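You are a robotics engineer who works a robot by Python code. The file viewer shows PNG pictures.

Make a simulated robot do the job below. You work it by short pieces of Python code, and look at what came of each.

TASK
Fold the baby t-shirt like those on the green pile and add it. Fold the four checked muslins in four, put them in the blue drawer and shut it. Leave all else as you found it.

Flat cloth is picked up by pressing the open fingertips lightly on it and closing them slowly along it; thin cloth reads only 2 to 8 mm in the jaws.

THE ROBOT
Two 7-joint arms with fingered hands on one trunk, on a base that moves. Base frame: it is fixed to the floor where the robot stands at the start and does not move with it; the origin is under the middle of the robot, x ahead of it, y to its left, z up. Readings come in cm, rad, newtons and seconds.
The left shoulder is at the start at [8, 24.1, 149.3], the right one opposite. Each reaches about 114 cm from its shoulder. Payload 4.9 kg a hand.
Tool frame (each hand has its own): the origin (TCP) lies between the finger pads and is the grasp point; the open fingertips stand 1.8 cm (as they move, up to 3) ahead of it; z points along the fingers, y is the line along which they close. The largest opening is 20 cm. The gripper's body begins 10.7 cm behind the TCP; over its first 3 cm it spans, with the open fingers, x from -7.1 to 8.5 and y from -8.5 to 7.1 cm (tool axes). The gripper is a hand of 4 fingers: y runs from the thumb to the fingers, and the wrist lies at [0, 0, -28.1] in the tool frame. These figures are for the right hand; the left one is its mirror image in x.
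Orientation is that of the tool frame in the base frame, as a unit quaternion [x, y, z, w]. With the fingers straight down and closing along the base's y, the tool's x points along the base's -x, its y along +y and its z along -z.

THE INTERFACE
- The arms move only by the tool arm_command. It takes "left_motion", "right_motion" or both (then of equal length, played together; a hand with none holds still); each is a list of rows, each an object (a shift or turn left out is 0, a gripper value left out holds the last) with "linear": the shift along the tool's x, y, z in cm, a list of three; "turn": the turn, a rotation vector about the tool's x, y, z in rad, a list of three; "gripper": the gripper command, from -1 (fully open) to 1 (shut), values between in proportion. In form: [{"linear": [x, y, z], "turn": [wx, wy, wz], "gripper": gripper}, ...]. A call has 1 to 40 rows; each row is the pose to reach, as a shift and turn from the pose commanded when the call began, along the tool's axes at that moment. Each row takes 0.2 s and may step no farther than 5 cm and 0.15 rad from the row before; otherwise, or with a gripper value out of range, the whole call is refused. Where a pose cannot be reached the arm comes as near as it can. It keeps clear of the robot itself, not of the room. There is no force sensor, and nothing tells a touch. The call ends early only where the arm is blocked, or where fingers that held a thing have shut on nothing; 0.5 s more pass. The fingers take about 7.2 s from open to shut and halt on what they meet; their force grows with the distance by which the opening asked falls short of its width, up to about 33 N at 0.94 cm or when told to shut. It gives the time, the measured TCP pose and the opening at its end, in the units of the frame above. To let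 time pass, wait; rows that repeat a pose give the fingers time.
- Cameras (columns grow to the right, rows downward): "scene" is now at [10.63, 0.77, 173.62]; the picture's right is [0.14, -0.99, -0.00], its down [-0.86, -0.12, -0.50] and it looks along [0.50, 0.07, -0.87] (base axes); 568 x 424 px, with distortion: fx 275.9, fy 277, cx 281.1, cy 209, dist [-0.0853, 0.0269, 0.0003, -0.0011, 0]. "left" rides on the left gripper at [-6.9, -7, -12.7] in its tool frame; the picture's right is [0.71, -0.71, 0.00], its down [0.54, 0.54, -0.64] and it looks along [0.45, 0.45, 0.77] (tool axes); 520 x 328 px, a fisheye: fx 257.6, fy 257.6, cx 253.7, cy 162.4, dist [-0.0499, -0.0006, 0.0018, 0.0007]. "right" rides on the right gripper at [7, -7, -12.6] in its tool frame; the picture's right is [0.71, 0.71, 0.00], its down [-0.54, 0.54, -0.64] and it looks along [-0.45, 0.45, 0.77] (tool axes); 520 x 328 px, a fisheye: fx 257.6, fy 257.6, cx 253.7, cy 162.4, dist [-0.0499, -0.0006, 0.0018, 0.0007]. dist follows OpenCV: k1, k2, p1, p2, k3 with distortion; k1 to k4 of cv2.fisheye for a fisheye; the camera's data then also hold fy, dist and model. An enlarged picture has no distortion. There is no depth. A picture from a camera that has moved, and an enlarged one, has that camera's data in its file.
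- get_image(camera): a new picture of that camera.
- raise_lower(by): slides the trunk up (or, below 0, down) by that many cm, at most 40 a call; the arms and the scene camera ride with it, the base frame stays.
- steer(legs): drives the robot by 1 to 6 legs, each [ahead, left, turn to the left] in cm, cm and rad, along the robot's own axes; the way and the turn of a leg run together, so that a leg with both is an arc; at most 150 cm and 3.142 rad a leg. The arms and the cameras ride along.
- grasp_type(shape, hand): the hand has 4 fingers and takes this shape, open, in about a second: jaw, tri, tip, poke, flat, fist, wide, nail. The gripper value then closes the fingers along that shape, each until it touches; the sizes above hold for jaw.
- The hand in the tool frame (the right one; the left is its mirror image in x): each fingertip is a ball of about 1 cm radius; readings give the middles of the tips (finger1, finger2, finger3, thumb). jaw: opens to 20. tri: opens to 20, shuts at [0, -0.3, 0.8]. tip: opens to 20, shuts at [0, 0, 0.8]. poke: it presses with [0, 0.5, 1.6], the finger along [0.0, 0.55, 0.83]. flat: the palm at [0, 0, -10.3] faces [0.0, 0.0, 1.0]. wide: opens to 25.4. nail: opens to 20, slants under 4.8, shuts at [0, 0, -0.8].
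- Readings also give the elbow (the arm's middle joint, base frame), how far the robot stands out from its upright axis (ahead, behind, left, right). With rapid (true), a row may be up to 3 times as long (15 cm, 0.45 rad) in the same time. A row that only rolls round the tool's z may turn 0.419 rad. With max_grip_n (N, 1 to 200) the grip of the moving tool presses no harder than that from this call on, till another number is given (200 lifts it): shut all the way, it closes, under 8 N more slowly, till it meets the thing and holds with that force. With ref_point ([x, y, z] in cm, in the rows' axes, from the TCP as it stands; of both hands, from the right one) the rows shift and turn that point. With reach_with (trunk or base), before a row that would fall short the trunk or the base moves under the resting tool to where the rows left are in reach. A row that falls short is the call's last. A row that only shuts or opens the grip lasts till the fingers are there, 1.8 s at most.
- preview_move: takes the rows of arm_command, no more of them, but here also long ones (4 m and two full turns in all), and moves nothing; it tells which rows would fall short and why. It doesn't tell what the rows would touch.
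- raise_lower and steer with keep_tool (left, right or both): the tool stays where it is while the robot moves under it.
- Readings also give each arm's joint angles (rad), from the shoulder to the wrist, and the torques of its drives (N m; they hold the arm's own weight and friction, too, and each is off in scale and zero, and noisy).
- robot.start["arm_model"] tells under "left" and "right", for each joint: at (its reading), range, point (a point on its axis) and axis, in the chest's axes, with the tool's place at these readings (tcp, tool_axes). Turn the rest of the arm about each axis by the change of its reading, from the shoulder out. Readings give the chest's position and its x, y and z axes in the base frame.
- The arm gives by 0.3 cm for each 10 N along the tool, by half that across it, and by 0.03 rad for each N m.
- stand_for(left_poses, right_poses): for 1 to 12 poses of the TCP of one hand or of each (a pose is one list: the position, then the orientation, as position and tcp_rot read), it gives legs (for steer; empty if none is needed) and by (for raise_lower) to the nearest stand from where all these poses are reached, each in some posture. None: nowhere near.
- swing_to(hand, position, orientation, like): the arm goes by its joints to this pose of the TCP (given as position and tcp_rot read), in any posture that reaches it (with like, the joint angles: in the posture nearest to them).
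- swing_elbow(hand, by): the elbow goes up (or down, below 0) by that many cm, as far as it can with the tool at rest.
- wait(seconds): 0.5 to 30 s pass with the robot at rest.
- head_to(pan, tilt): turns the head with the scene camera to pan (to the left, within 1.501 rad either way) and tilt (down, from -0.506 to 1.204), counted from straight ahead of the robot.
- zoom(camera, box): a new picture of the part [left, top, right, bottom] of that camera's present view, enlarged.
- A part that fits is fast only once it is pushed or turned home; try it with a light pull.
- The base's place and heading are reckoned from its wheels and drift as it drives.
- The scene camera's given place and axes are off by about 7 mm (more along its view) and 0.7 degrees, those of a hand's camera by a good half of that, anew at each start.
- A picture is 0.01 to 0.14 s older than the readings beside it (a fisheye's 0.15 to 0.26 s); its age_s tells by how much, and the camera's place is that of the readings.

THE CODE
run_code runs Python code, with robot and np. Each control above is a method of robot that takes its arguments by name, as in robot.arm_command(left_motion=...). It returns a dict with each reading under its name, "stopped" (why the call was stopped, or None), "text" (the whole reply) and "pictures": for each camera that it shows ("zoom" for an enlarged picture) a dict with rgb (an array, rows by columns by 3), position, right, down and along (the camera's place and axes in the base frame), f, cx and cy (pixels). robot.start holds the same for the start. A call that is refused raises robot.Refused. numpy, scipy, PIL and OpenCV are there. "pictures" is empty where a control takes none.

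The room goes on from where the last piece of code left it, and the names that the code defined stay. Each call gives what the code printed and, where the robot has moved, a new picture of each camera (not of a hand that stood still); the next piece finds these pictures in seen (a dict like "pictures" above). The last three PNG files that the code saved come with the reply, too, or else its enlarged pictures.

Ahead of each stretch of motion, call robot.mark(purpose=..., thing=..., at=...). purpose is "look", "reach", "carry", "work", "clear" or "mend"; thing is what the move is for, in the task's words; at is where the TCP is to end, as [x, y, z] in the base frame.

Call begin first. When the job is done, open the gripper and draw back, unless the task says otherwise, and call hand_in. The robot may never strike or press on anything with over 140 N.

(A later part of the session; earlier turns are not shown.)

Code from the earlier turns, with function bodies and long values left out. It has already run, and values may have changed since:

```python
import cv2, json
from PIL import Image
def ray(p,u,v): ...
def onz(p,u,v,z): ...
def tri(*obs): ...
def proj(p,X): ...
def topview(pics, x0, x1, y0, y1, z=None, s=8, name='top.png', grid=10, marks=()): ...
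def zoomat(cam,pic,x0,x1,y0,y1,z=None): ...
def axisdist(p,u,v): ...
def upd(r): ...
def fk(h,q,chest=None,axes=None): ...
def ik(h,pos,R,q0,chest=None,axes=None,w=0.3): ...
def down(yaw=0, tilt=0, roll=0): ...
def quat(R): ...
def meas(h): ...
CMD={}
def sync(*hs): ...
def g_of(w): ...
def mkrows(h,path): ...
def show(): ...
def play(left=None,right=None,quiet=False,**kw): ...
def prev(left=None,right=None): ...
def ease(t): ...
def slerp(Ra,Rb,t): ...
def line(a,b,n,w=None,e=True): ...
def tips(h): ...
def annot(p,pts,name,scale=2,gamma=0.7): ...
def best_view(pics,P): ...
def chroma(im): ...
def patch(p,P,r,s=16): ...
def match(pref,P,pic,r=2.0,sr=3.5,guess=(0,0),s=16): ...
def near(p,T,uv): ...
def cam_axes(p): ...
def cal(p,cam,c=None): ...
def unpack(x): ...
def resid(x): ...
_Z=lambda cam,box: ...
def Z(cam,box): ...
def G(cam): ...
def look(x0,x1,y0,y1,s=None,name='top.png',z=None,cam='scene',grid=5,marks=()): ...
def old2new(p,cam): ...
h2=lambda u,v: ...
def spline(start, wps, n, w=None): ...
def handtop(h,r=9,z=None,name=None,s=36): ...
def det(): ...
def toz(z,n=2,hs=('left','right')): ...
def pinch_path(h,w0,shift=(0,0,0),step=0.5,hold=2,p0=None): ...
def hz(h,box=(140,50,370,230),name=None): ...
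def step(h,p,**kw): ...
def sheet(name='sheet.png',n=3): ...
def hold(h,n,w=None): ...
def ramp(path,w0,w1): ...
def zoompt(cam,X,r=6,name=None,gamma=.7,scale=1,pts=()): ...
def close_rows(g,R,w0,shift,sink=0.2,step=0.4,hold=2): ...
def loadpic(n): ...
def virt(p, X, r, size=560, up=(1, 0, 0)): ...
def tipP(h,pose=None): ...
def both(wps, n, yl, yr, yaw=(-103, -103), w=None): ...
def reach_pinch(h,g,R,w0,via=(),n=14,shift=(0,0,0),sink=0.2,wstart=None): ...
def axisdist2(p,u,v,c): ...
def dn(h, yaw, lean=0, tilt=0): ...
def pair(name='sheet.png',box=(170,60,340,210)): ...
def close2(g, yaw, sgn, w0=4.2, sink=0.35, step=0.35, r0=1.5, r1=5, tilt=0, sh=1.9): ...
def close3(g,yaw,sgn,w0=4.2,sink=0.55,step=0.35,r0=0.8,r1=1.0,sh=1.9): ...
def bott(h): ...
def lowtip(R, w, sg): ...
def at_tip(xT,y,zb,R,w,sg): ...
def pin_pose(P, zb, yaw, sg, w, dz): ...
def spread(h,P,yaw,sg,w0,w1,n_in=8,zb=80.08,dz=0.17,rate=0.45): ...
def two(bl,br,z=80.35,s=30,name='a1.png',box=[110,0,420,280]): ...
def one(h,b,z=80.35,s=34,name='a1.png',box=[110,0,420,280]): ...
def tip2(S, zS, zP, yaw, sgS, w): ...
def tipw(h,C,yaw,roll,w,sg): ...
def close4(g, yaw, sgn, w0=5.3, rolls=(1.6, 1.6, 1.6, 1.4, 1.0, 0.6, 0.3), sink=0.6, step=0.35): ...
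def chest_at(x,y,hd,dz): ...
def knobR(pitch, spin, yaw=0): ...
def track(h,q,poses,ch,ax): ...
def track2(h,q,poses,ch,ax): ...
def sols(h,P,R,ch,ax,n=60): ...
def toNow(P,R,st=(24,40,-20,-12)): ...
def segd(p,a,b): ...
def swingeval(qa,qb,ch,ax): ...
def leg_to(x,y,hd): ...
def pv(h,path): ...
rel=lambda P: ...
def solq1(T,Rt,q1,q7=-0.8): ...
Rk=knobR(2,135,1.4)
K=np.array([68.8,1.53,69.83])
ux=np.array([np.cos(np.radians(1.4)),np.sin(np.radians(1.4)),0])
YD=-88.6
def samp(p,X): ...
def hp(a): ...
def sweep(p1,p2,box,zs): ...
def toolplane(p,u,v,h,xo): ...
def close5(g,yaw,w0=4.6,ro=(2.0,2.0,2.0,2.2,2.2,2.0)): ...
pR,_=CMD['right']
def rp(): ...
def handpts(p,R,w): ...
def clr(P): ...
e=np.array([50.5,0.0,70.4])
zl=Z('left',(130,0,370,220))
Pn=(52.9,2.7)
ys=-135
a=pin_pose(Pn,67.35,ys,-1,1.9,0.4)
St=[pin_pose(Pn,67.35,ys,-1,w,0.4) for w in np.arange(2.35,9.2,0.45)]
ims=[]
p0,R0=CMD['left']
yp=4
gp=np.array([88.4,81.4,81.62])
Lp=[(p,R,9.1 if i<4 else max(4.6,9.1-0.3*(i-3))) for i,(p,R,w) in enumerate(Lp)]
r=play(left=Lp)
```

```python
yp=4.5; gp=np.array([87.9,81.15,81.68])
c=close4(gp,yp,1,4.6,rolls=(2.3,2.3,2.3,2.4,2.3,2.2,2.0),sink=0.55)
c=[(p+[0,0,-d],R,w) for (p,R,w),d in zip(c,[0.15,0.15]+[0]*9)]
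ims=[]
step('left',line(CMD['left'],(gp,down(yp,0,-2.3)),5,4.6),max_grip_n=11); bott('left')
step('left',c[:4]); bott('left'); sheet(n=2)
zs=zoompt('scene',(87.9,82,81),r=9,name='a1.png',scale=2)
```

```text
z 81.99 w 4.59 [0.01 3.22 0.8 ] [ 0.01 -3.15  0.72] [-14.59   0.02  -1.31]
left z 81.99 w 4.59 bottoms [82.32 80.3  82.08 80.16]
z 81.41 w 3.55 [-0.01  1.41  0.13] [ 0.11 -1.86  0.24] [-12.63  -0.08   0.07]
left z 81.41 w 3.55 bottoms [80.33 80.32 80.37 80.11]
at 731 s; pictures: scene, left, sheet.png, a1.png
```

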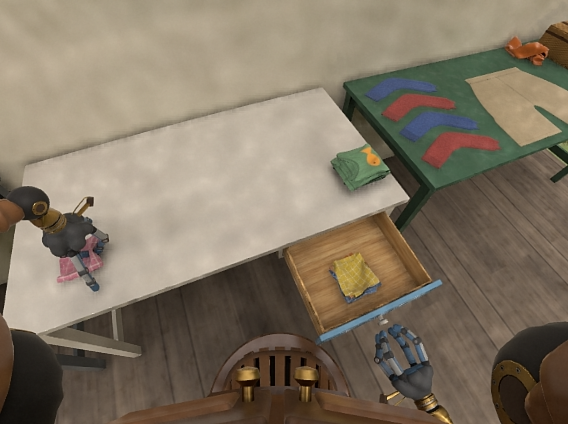

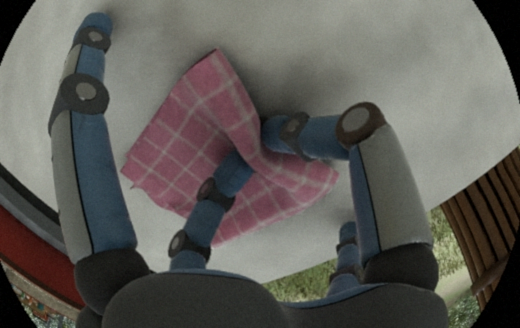

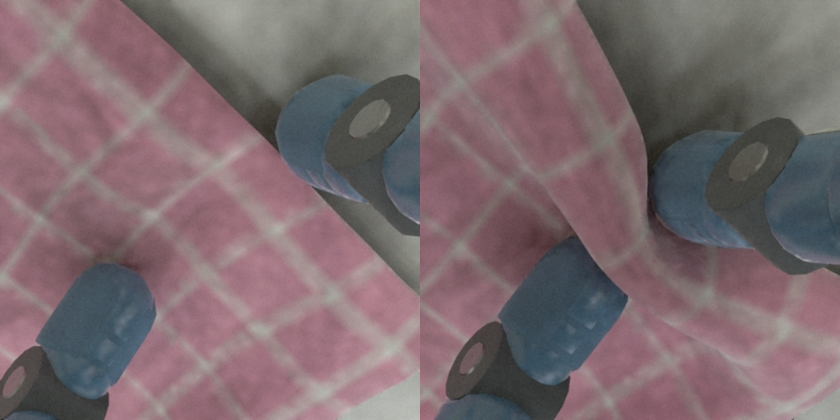

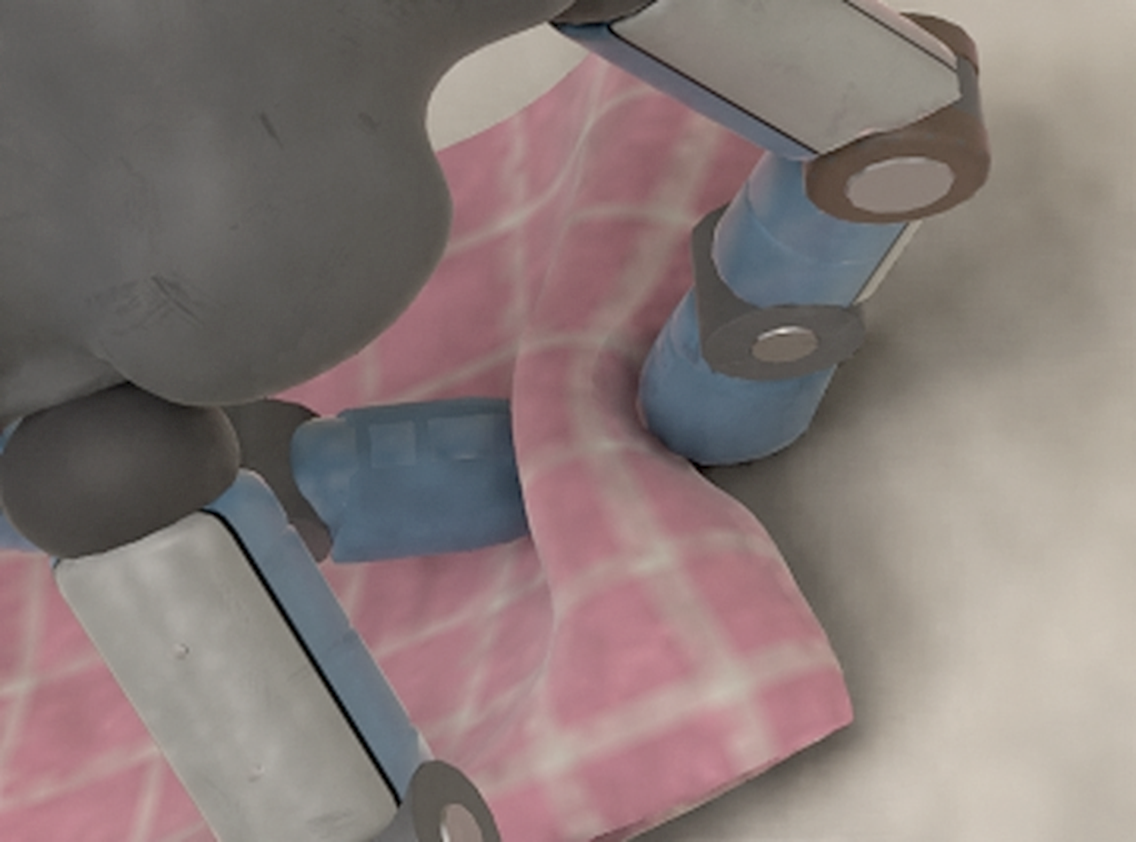

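```python
ims=[]
step('left',c[4:],max_grip_n=11)
robot.mark(purpose="carry",thing="pink checked muslin",at=[86,83,97])
p0,R0=CMD['left']
Lp=[(p0+d,R0,0.0) for d in ([0,0.1,0.8],[0,0.4,2.0],[0,0.9,3.6],[-0.1,1.6,5.4],[-0.2,2.3,7.4],[-0.3,2.8,9.6],[-0.6,2.7,11.8],[-1.0,2.0,13.8],[-1.6,0.6,15.4])]
step('left',Lp); sheet(n=2)
zs=zoompt('scene',(86.5,84,90),r=13,name='a1.png',scale=2)
```

```text
z 81.49 w 2.18 [0.02 0.78 0.26] [-0.04 -1.32  0.33] [-11.56   0.02   0.55]
z 96.47 w 1.55 [-0.05  0.8   0.31] [-0.04 -1.26  0.49] [-11.56   0.02   0.55]
at 735 s; pictures: scene, left, sheet.png, a1.png
```

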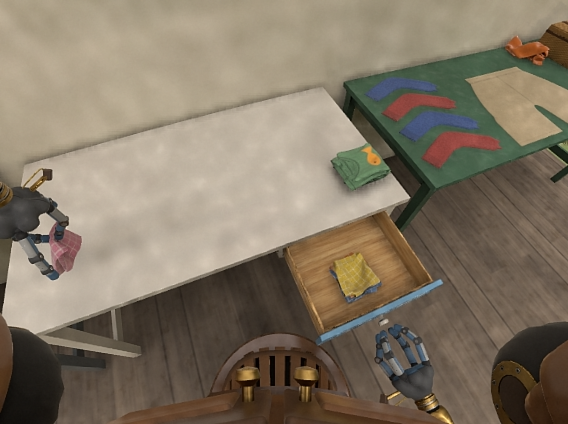

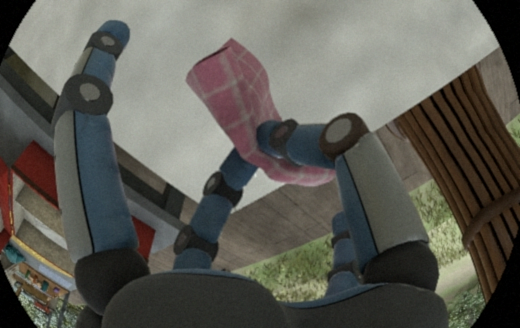

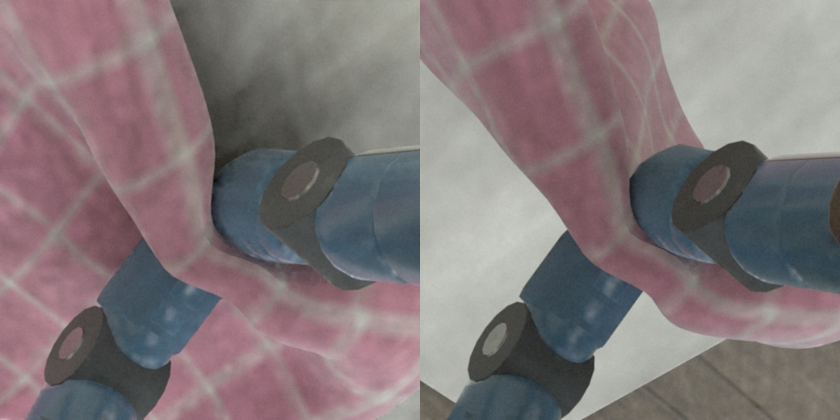

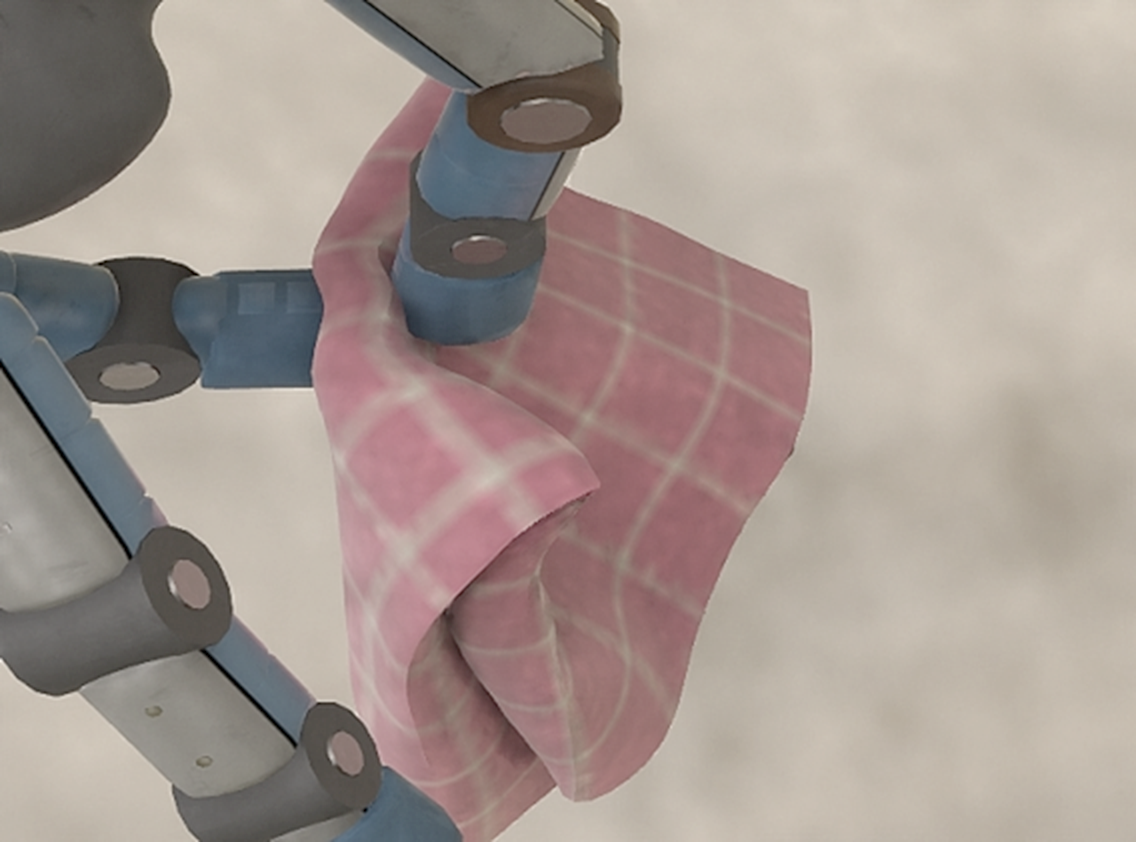

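```python
Lp=spline(CMD['left'],[((79,62,98),down(-28)),((68,26,97.5),down(-76)),((65,6,92),down(YD,0,-8)),((66.3,1.2,84),down(YD,0,-25))],34,0.0)
t=pv('left',Lp); print(t, max(np.linalg.norm(Lp[i+1][0]-Lp[i][0]) for i in range(len(Lp)-1)))
if 'every row' in t:
    robot.mark(purpose="carry",thing="pink checked muslin",at=[66.3,1.2,84])
    r=play(left=Lp)
    zs=zoompt('scene',(61,1,72),r=17,name='a1.png',scale=2); zl=Z('left',(150,0,400,230)); annot(zl,[],'a2.png',scale=2)
```

```text
every row is in reach 3.5686215484552504
left pos [66.37  1.16 83.89] err [ 0.07 -0.04 -0.11] w 1.55 q [-0.25  1.41 -2.02  1.57  1.05 -1.42  2.38] elb [74.4, 32.5, 127.9]
right pos [33.75  0.68 69.89] err [-0.06  0.01  0.06] w 4.66 q [ 0.16 -0.75  0.51  1.45  2.23 -1.32 -1.56] elb [-1.6, 27.0, 102.0]
at 744 s; pictures: scene, left, a1.png, a2.png
```

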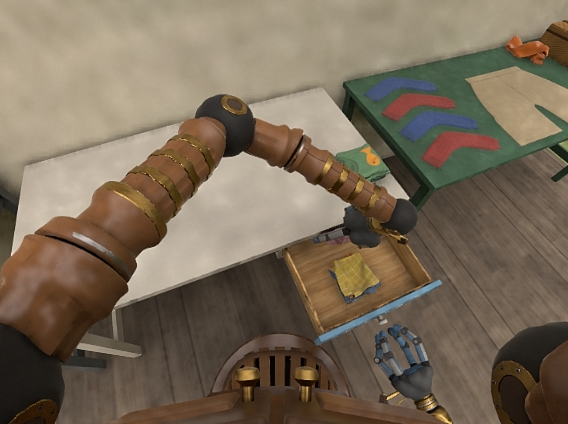

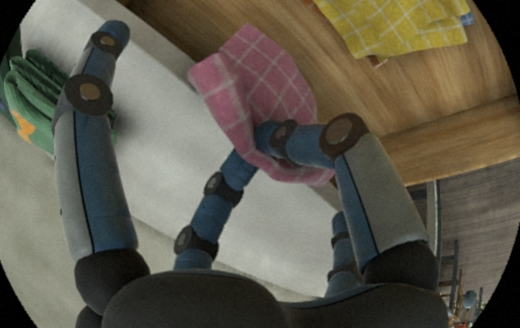

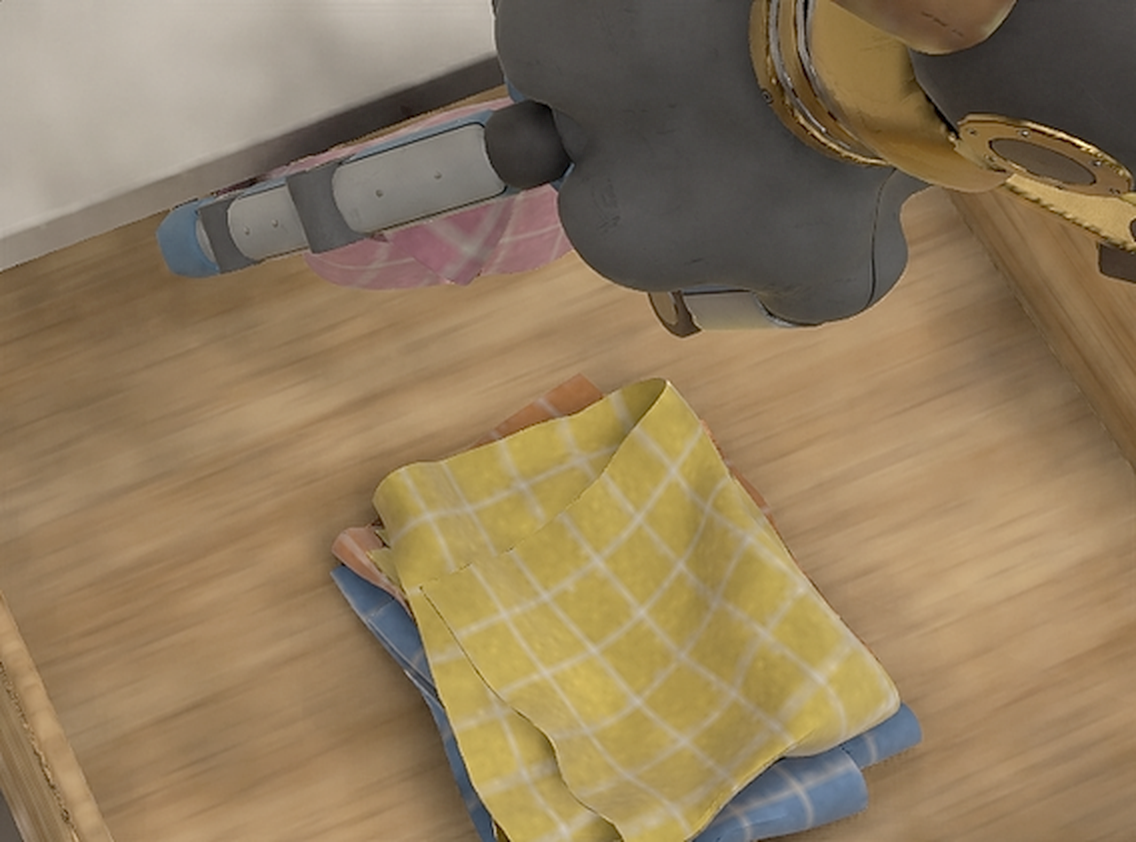

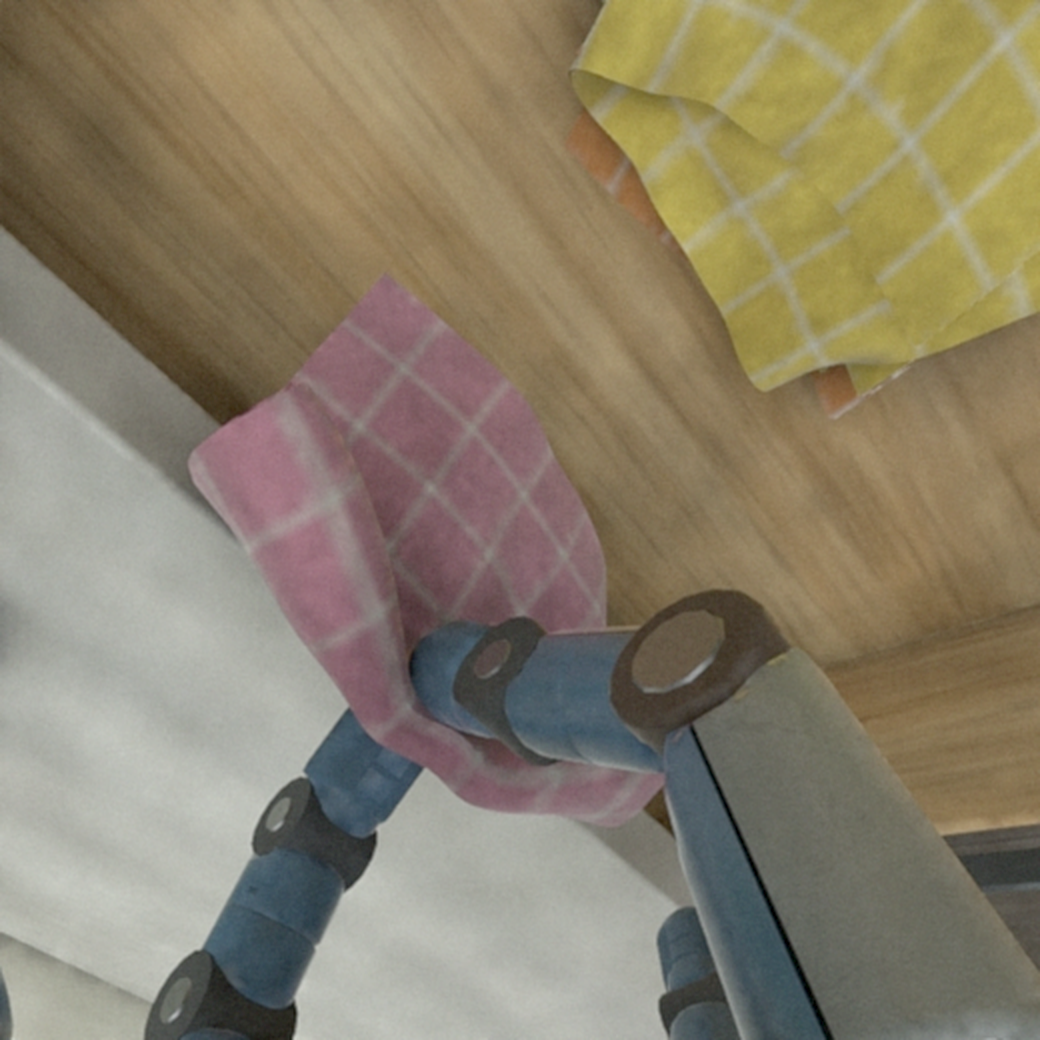

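```python
print('yellow far right corner',tri((zs,*h2(668,380)),(zl,*h2(572,70))))
print('yellow far left',tri((zs,*h2(378,490)),(zl,*h2(760,388))))
print('yellow top corner',tri((zs,*h2(422,587)),(zl,*h2(915,348))))
for a in ((510,272),(560,262),(400,288),(310,262)):
    best=min(((tri((zs,*h2(*a)),(zl,*h2(*b))),b) for b in ((388,274),(445,325),(510,382),(556,458),(590,520),(605,570),(606,620))),key=lambda t:t[0][1][0]); print(a,best)
```

```text
yellow far right corner (array([61.98, -3.93, 69.23]), [0.01, 0.01])
yellow far left (array([62.34,  6.34, 67.97]), [0.14, 0.14])
yellow top corner (array([58.42,  6.87, 69.22]), [0.0, 0.0])
(510, 272) ((array([65.12,  1.6 , 75.2 ]), [0.07, 0.07]), (556, 458))
(560, 262) ((array([62.85,  2.47, 81.24]), [0.0, 0.0]), (606, 620))
(400, 288) ((array([65.81,  5.18, 75.52]), [0.03, 0.03]), (605, 570))
(310, 262) ((array([67.59,  7.33, 74.93]), [0.19, 0.19]), (606, 620))
at 744 s; pictures: none, as the robot has not moved
```

```python
Lp=spline(CMD['left'],[((63,1.0,79.4),down(YD,0,-21)),((57.8,0.8,77.6),down(YD,0,-12)),((54.2,0.7,74.8),down(YD,0,-3)),((52.2,0.6,72.3),down(YD,0,3)),((51.6,0.6,70.9),down(YD,0,6))],20,0.0)
robot.mark(purpose="carry",thing="pink checked muslin",at=[51.6,0.6,70.9])
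r=play(left=Lp)
zs=zoompt('scene',(56,2,69),r=15,name='a1.png',scale=2); zl=Z('left',(110,0,390,250)); annot(zl,[],'a2.png',scale=2)
```

```text
left pos [51.66  0.53 70.78] err [ 0.06 -0.07 -0.12] w 1.55 q [-0.25  1.12 -1.91  1.36  1.25 -1.12  2.11] elb [70.8, 34.8, 116.2]
right pos [33.75  0.68 69.89] err [-0.06  0.01  0.06] w 4.66 q [ 0.16 -0.75  0.51  1.45  2.23 -1.32 -1.56] elb [-1.6, 27.0, 102.0]
at 749 s; pictures: scene, left, a1.png, a2.png
```

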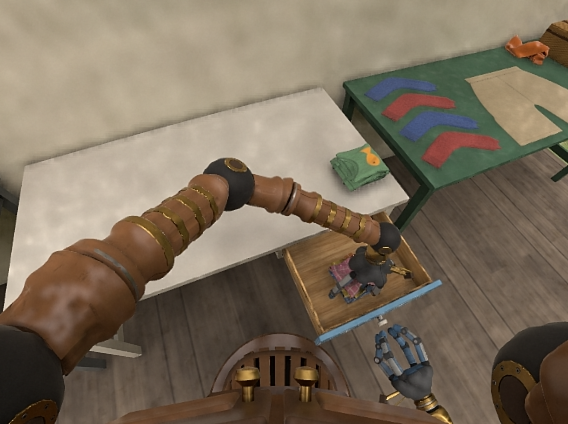

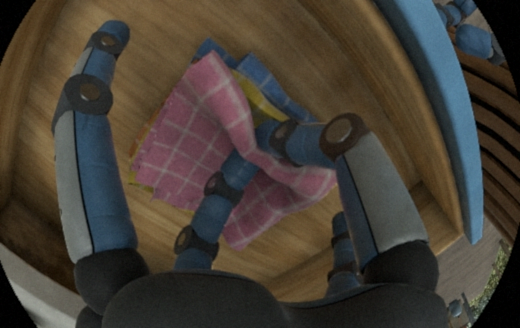

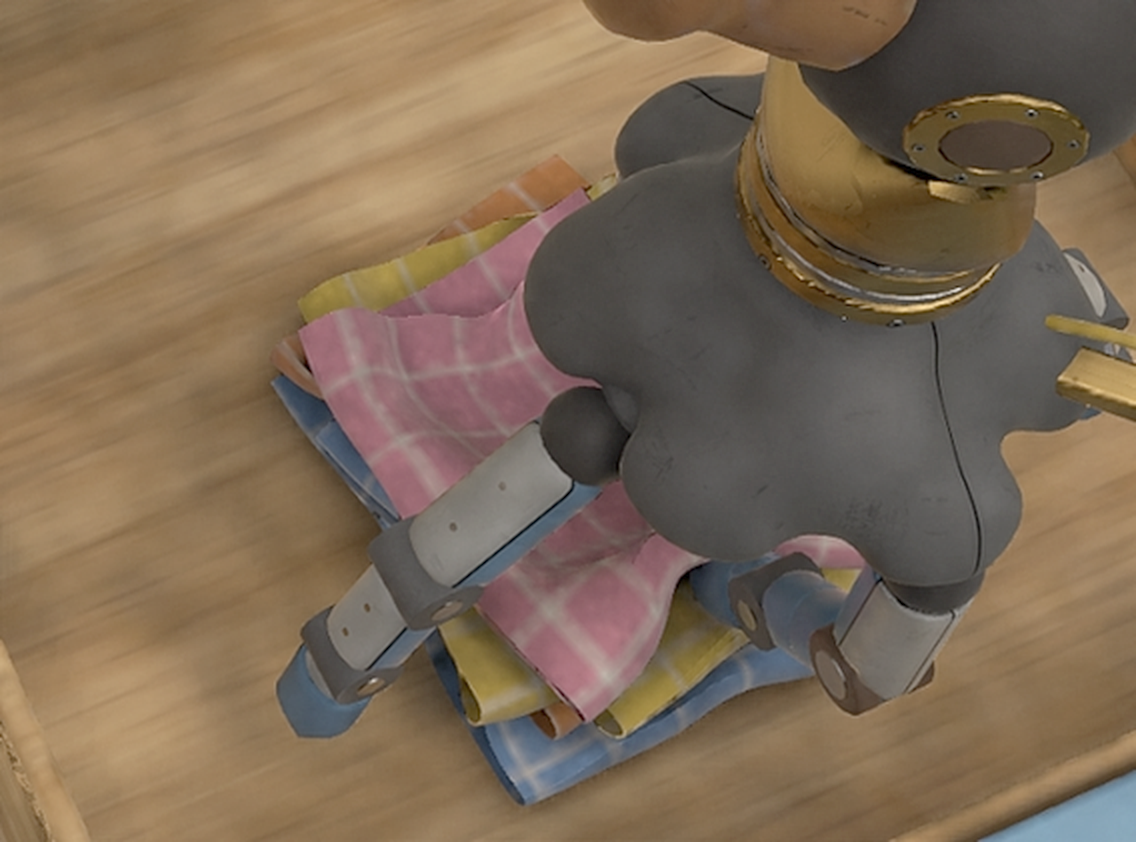

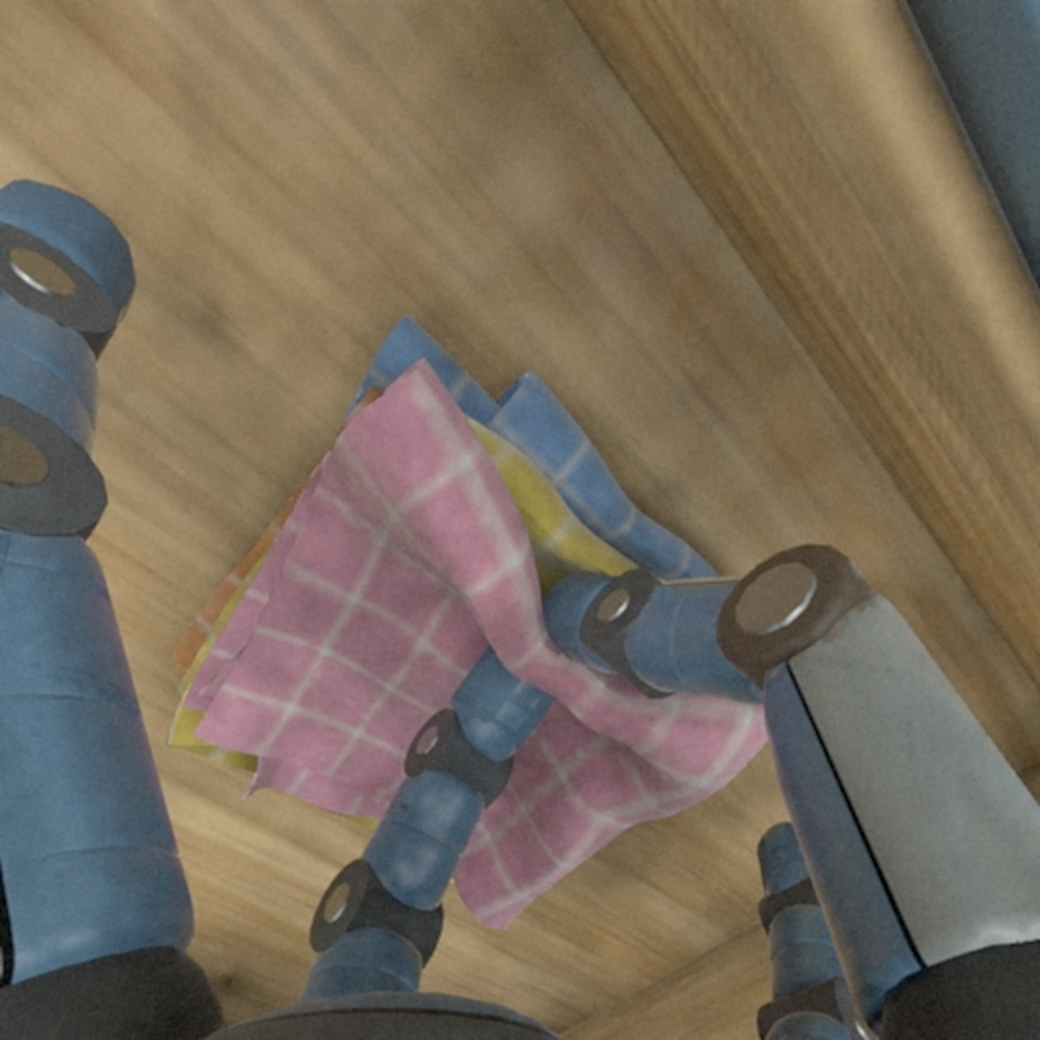

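```python
e=np.array([51.6,0.6,70.9])
Lp=[(e+[-0.2,0,-0.1],down(YD,0,8),1.3),(e+[-0.5,0,0.0],down(YD,0,11),1.9),(e+[-0.9,0,0.1],down(YD,0,14),2.5),(e+[-1.3,0,0.3],down(YD,0,17),3.0),(e+[-1.5,0,0.9],down(YD,0,17),3.4),(e+[-1.0,0.1,2.4],down(YD,0,12),3.4),(e+[0.2,0.2,4.0],down(YD,0,6),3.4)]
robot.mark(purpose="clear",thing="pink checked muslin",at=[51.8,0.8,74.9])
r=play(left=Lp); print(tips('left').round(1))
zs=zoompt('scene',(56,2,69),r=15,name='a1.png',scale=2); zl=Z('left',(130,0,370,220)); annot(zl,[],'a2.png',scale=2)
one('left',(44,68,-10,14),z=69.6,name='top.png',s=38,box=[130,0,370,220])
```

```text
left pos [51.87  0.74 74.87] err [ 0.07 -0.06 -0.03] w 3.37 q [-0.21  1.17 -1.89  1.45  1.28 -1.17  2.14] elb [72.5, 35.3, 118.2]
right pos [33.78  0.68 69.9 ] err [-0.03  0.01  0.07] w 4.66 q [ 0.16 -0.76  0.51  1.45  2.23 -1.32 -1.56] elb [-1.6, 27.0, 102.0]
[[ 52.4 -13.8  76.1]
 [ 54.5   0.8  73.7]
 [ 51.6  15.3  76.2]
 [ 49.2   0.7  74.3]]
at 751 s; pictures: scene, left, a1.png, a2.png, top.png
```

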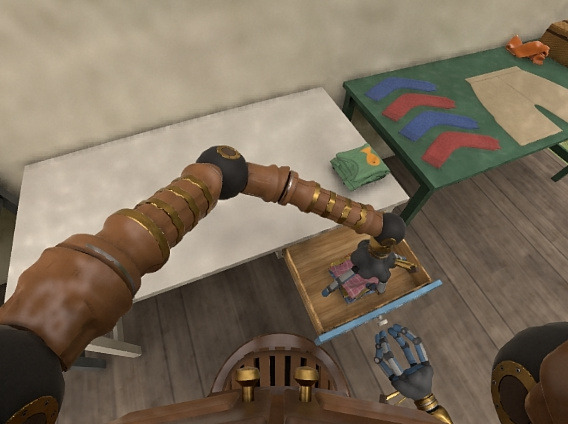

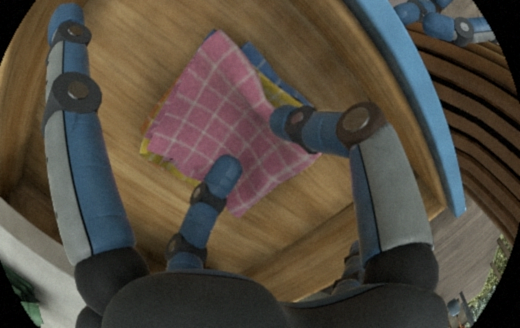

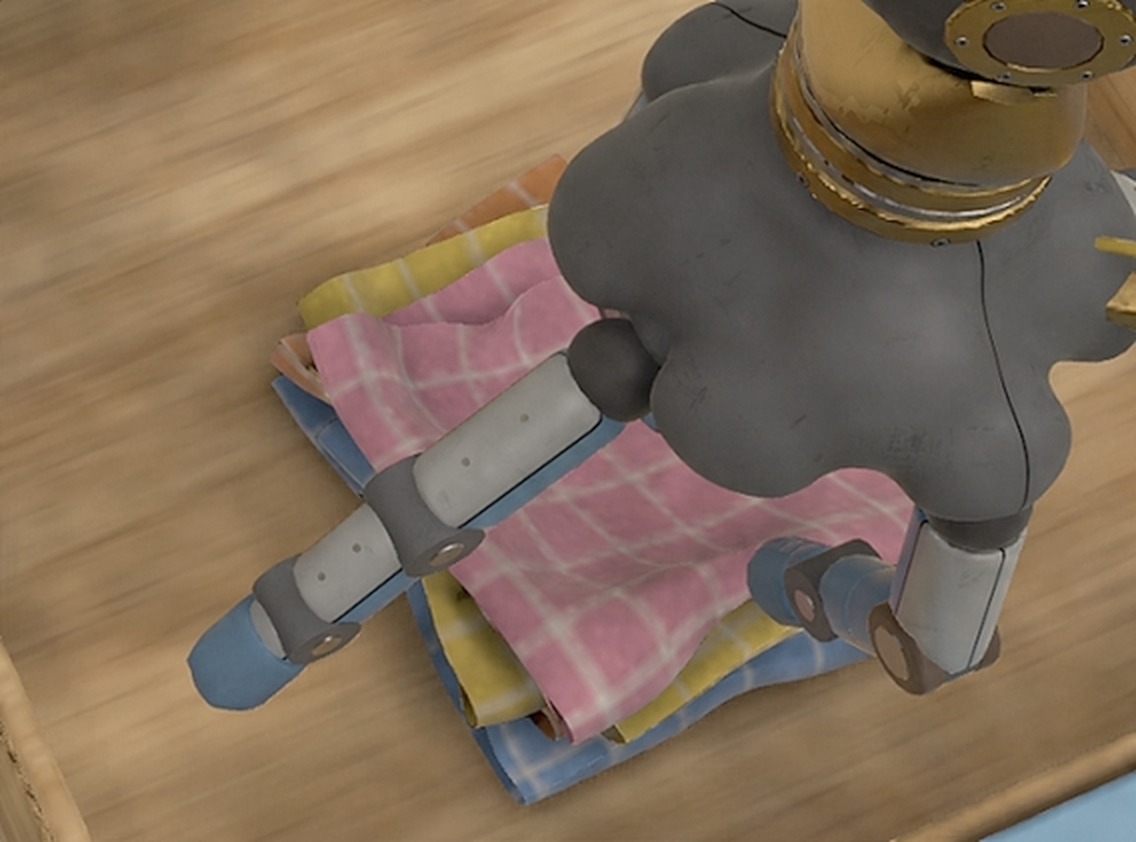

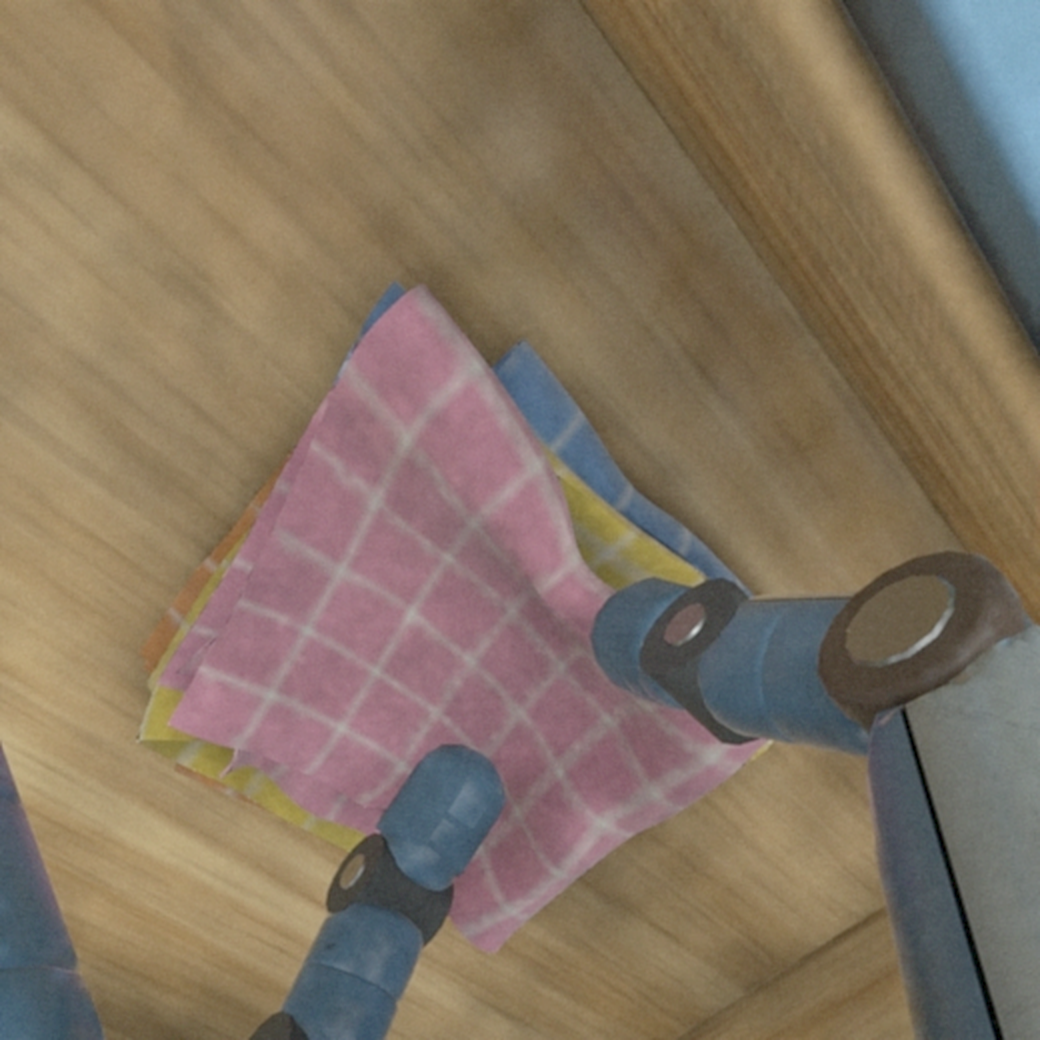

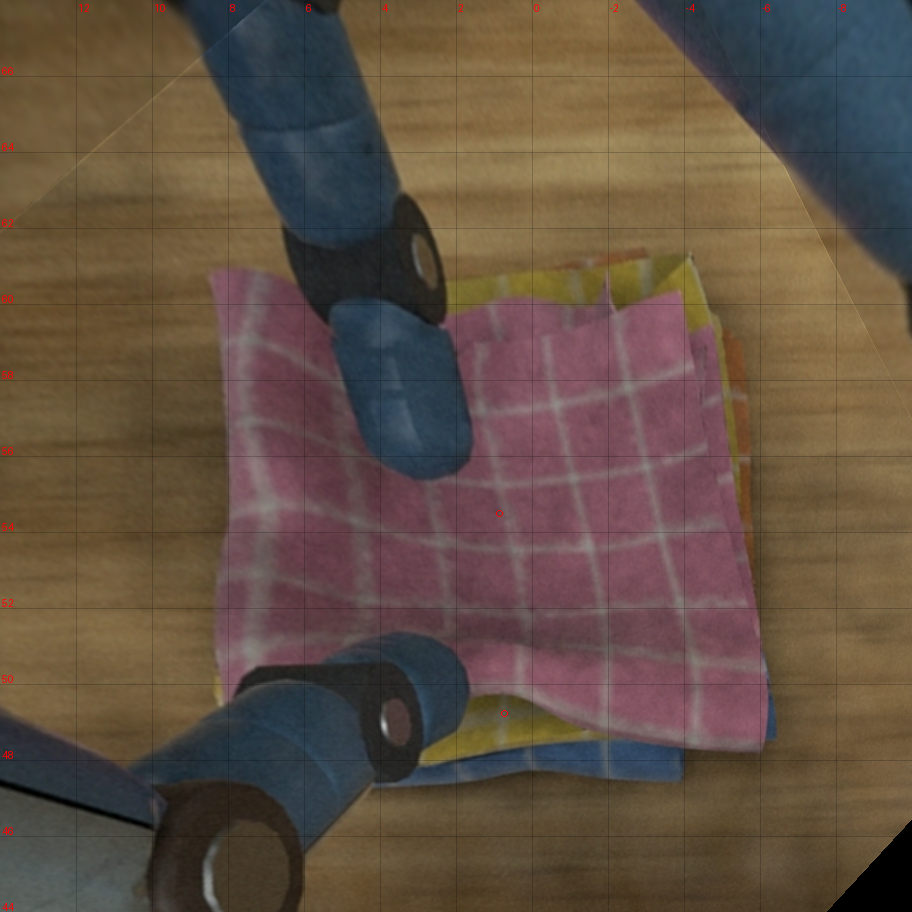

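```python
Lp=spline(CMD['left'],[((53.5,2,83),down(YD)),((58,24,95),down(-92)),((63,54,97),down(-98))],28,None)
Lp=[(p,R,3.4 if i<2 else min(20,3.4+0.55*(i-1))) for i,(p,R,w) in enumerate(Lp)]
t=pv('left',Lp); print(t)
if 'every row' in t:
    robot.mark(purpose="clear",thing="pink checked muslin",at=[63,54,97])
    r=play(left=Lp)
    zs=zoompt('scene',(55,1,69),r=13,name='a1.png',scale=2)
    look(42,68,-14,16,z=69.5,name='top.png')
    zr=zoompt('right',(38.2,0.8,69.85),r=6,name='a2.png',pts=[pR])
```

```text
left hand would fall short: row 20, 21, 22, 23, 24, 25, 26, 27, 28 (row 20: joint 4 at its end (1 is at the shoulder); short by 1.1 cm and 0.0 rad; the last pose is in reach with the trunk moved by 15.0 cm; with reach_with the robot looks for a place from whic
at 751 s; pictures: scene
```

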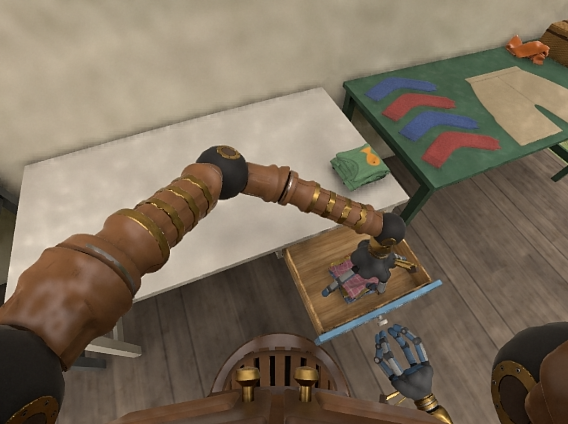

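```python
Lp=spline(CMD['left'],[((53.8,2,83),down(YD)),((63,22,94),down(-92)),((77,46,97),down(-96))],30,None)
Lp=[(p,R,3.4 if i<2 else min(20,3.4+0.6*(i-1))) for i,(p,R,w) in enumerate(Lp)]
t=pv('left',Lp); print(t, [ (round(p[2]),round(w)) for p,R,w in Lp[:12]])
if 'every row' in t:
    robot.mark(purpose="clear",thing="pink checked muslin",at=[77,46,97])
    r=play(left=Lp)
    zs=zoompt('scene',(55,1,69),r=13,name='a1.png',scale=2)
    look(42,68,-14,16,z=69.5,name='top.png')
    zr=zoompt('right',(38.2,0.8,69.85),r=6,name='a2.png',pts=[pR])
```

```text
every row is in reach [(76, 3), (77, 3), (78, 4), (80, 5), (82, 5), (83, 6), (84, 6), (86, 7), (87, 8), (88, 8), (90, 9), (91, 9)]
left pos [76.98 46.   96.91] err [-0.02 -0.   -0.09] w 19.94 q [ 1.    1.7  -1.98  2.35  1.36 -1.19  1.61] elb [78.0, 84.3, 141.0]
right pos [33.8   0.79 69.95] err [-0.01  0.12  0.12] w 4.66 q [ 0.16 -0.75  0.51  1.44  2.23 -1.32 -1.56] elb [-1.5, 26.9, 102.0]
scale 34
at 758 s; pictures: scene, left, a1.png, top.png, a2.png
```

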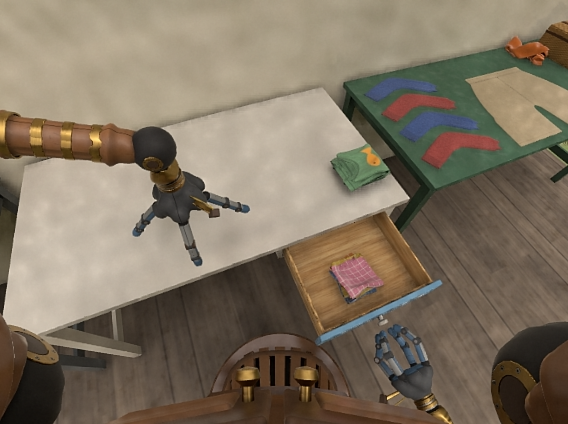

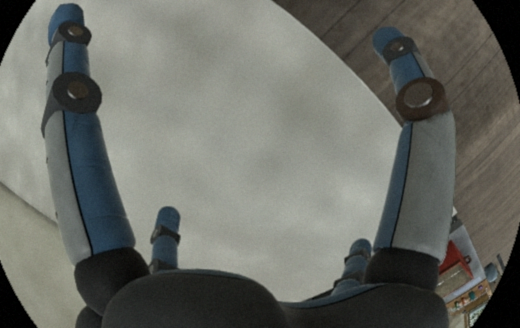

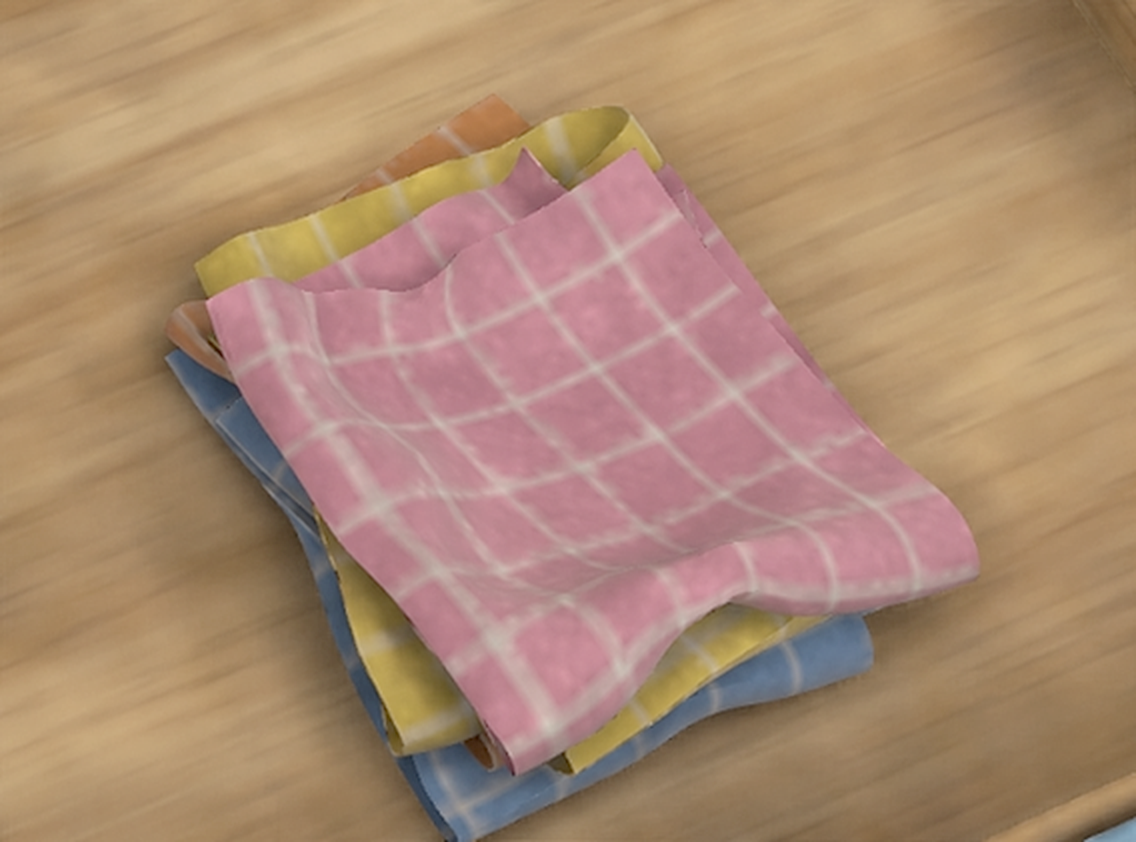

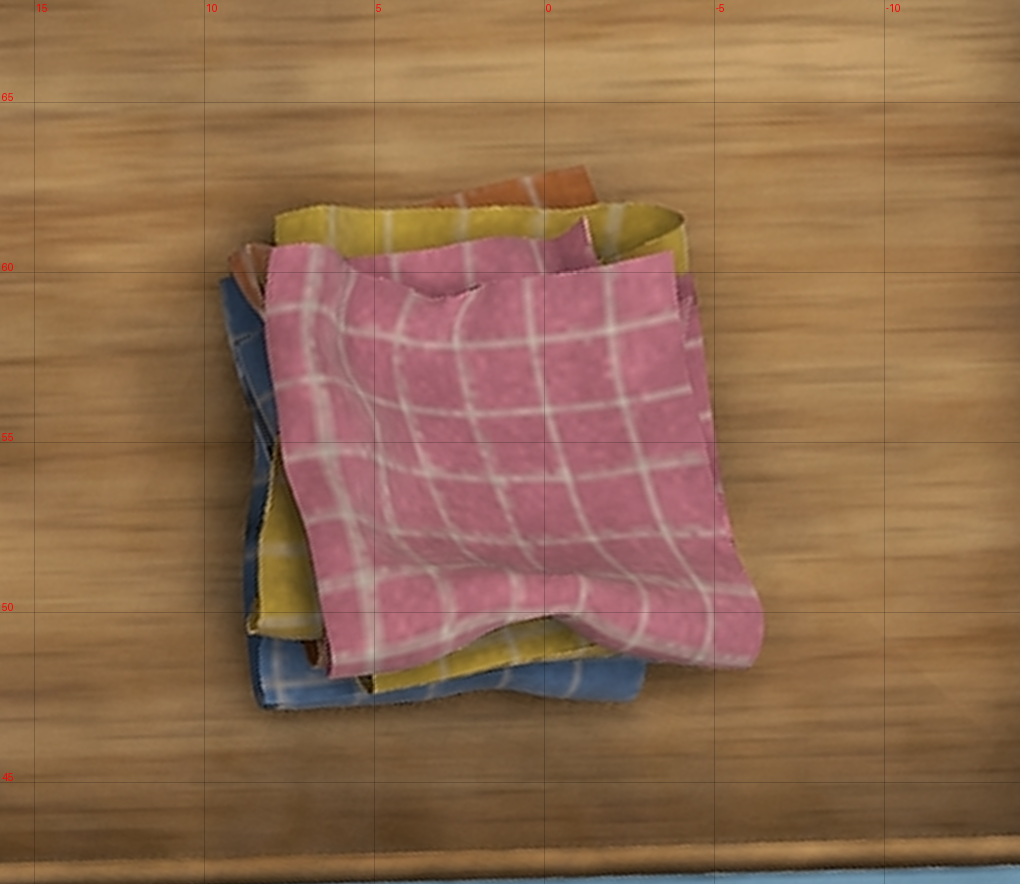

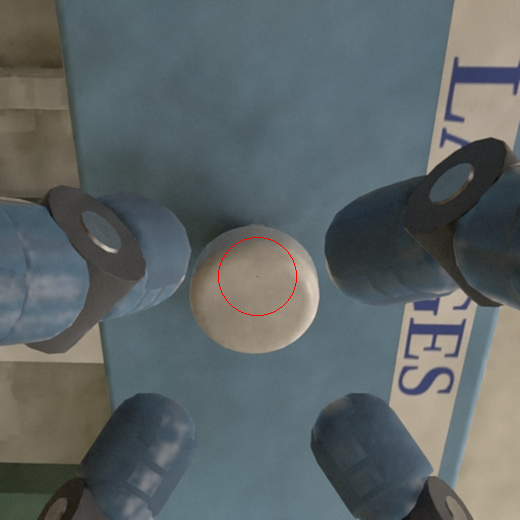

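```python
robot.mark(purpose="work",thing="blue drawer",at=[69.5,1.55,69.83])
Rp=line(CMD['right'],(K-ux*30.6,Rk),5,4.6)+line((K-ux*30.6,Rk),(K-ux*4,Rk),22,4.6)
print(pv('right',Rp))
r=play(right=Rp); det(); print(tips('right').round(2))
zs=zoompt('scene',(66,1,72),r=28,name='a1.png',scale=2)
```

```text
every row is in reach
left pos [76.93 45.99 96.95] err [-0.07 -0.01 -0.05] w 19.94 q [ 1.    1.71 -1.98  2.35  1.36 -1.18  1.61] elb [78.1, 84.2, 141.4]
right pos [64.21  1.59 69.84] err [-0.59  0.16  0.01] w 4.62 q [ 0.17 -0.44  0.14  1.48  2.14 -0.84 -1.5 ] elb [10.1, 22.2, 94.9]
  left cmd z 97.00 meas z 96.95 w 19.94 tips [-0.03 11.06  0.83] [ -0.09 -10.99   0.82] tq [-0.05 26.33 11.41  2.32 -0.04 -0.1   0.04]
  right cmd z 69.83 meas z 69.84 w 4.62 tips [0.05 3.28 0.86] [ 0.   -3.32  0.8 ] tq [-0.81  6.78 -1.14 13.09  1.16  0.41  0.28]
[[65.03  3.87 72.16]
 [65.19 -0.66 72.18]
 [64.99 -0.76 67.41]
 [64.88  3.95 67.47]]
at 764 s; pictures: scene, right, a1.png
```

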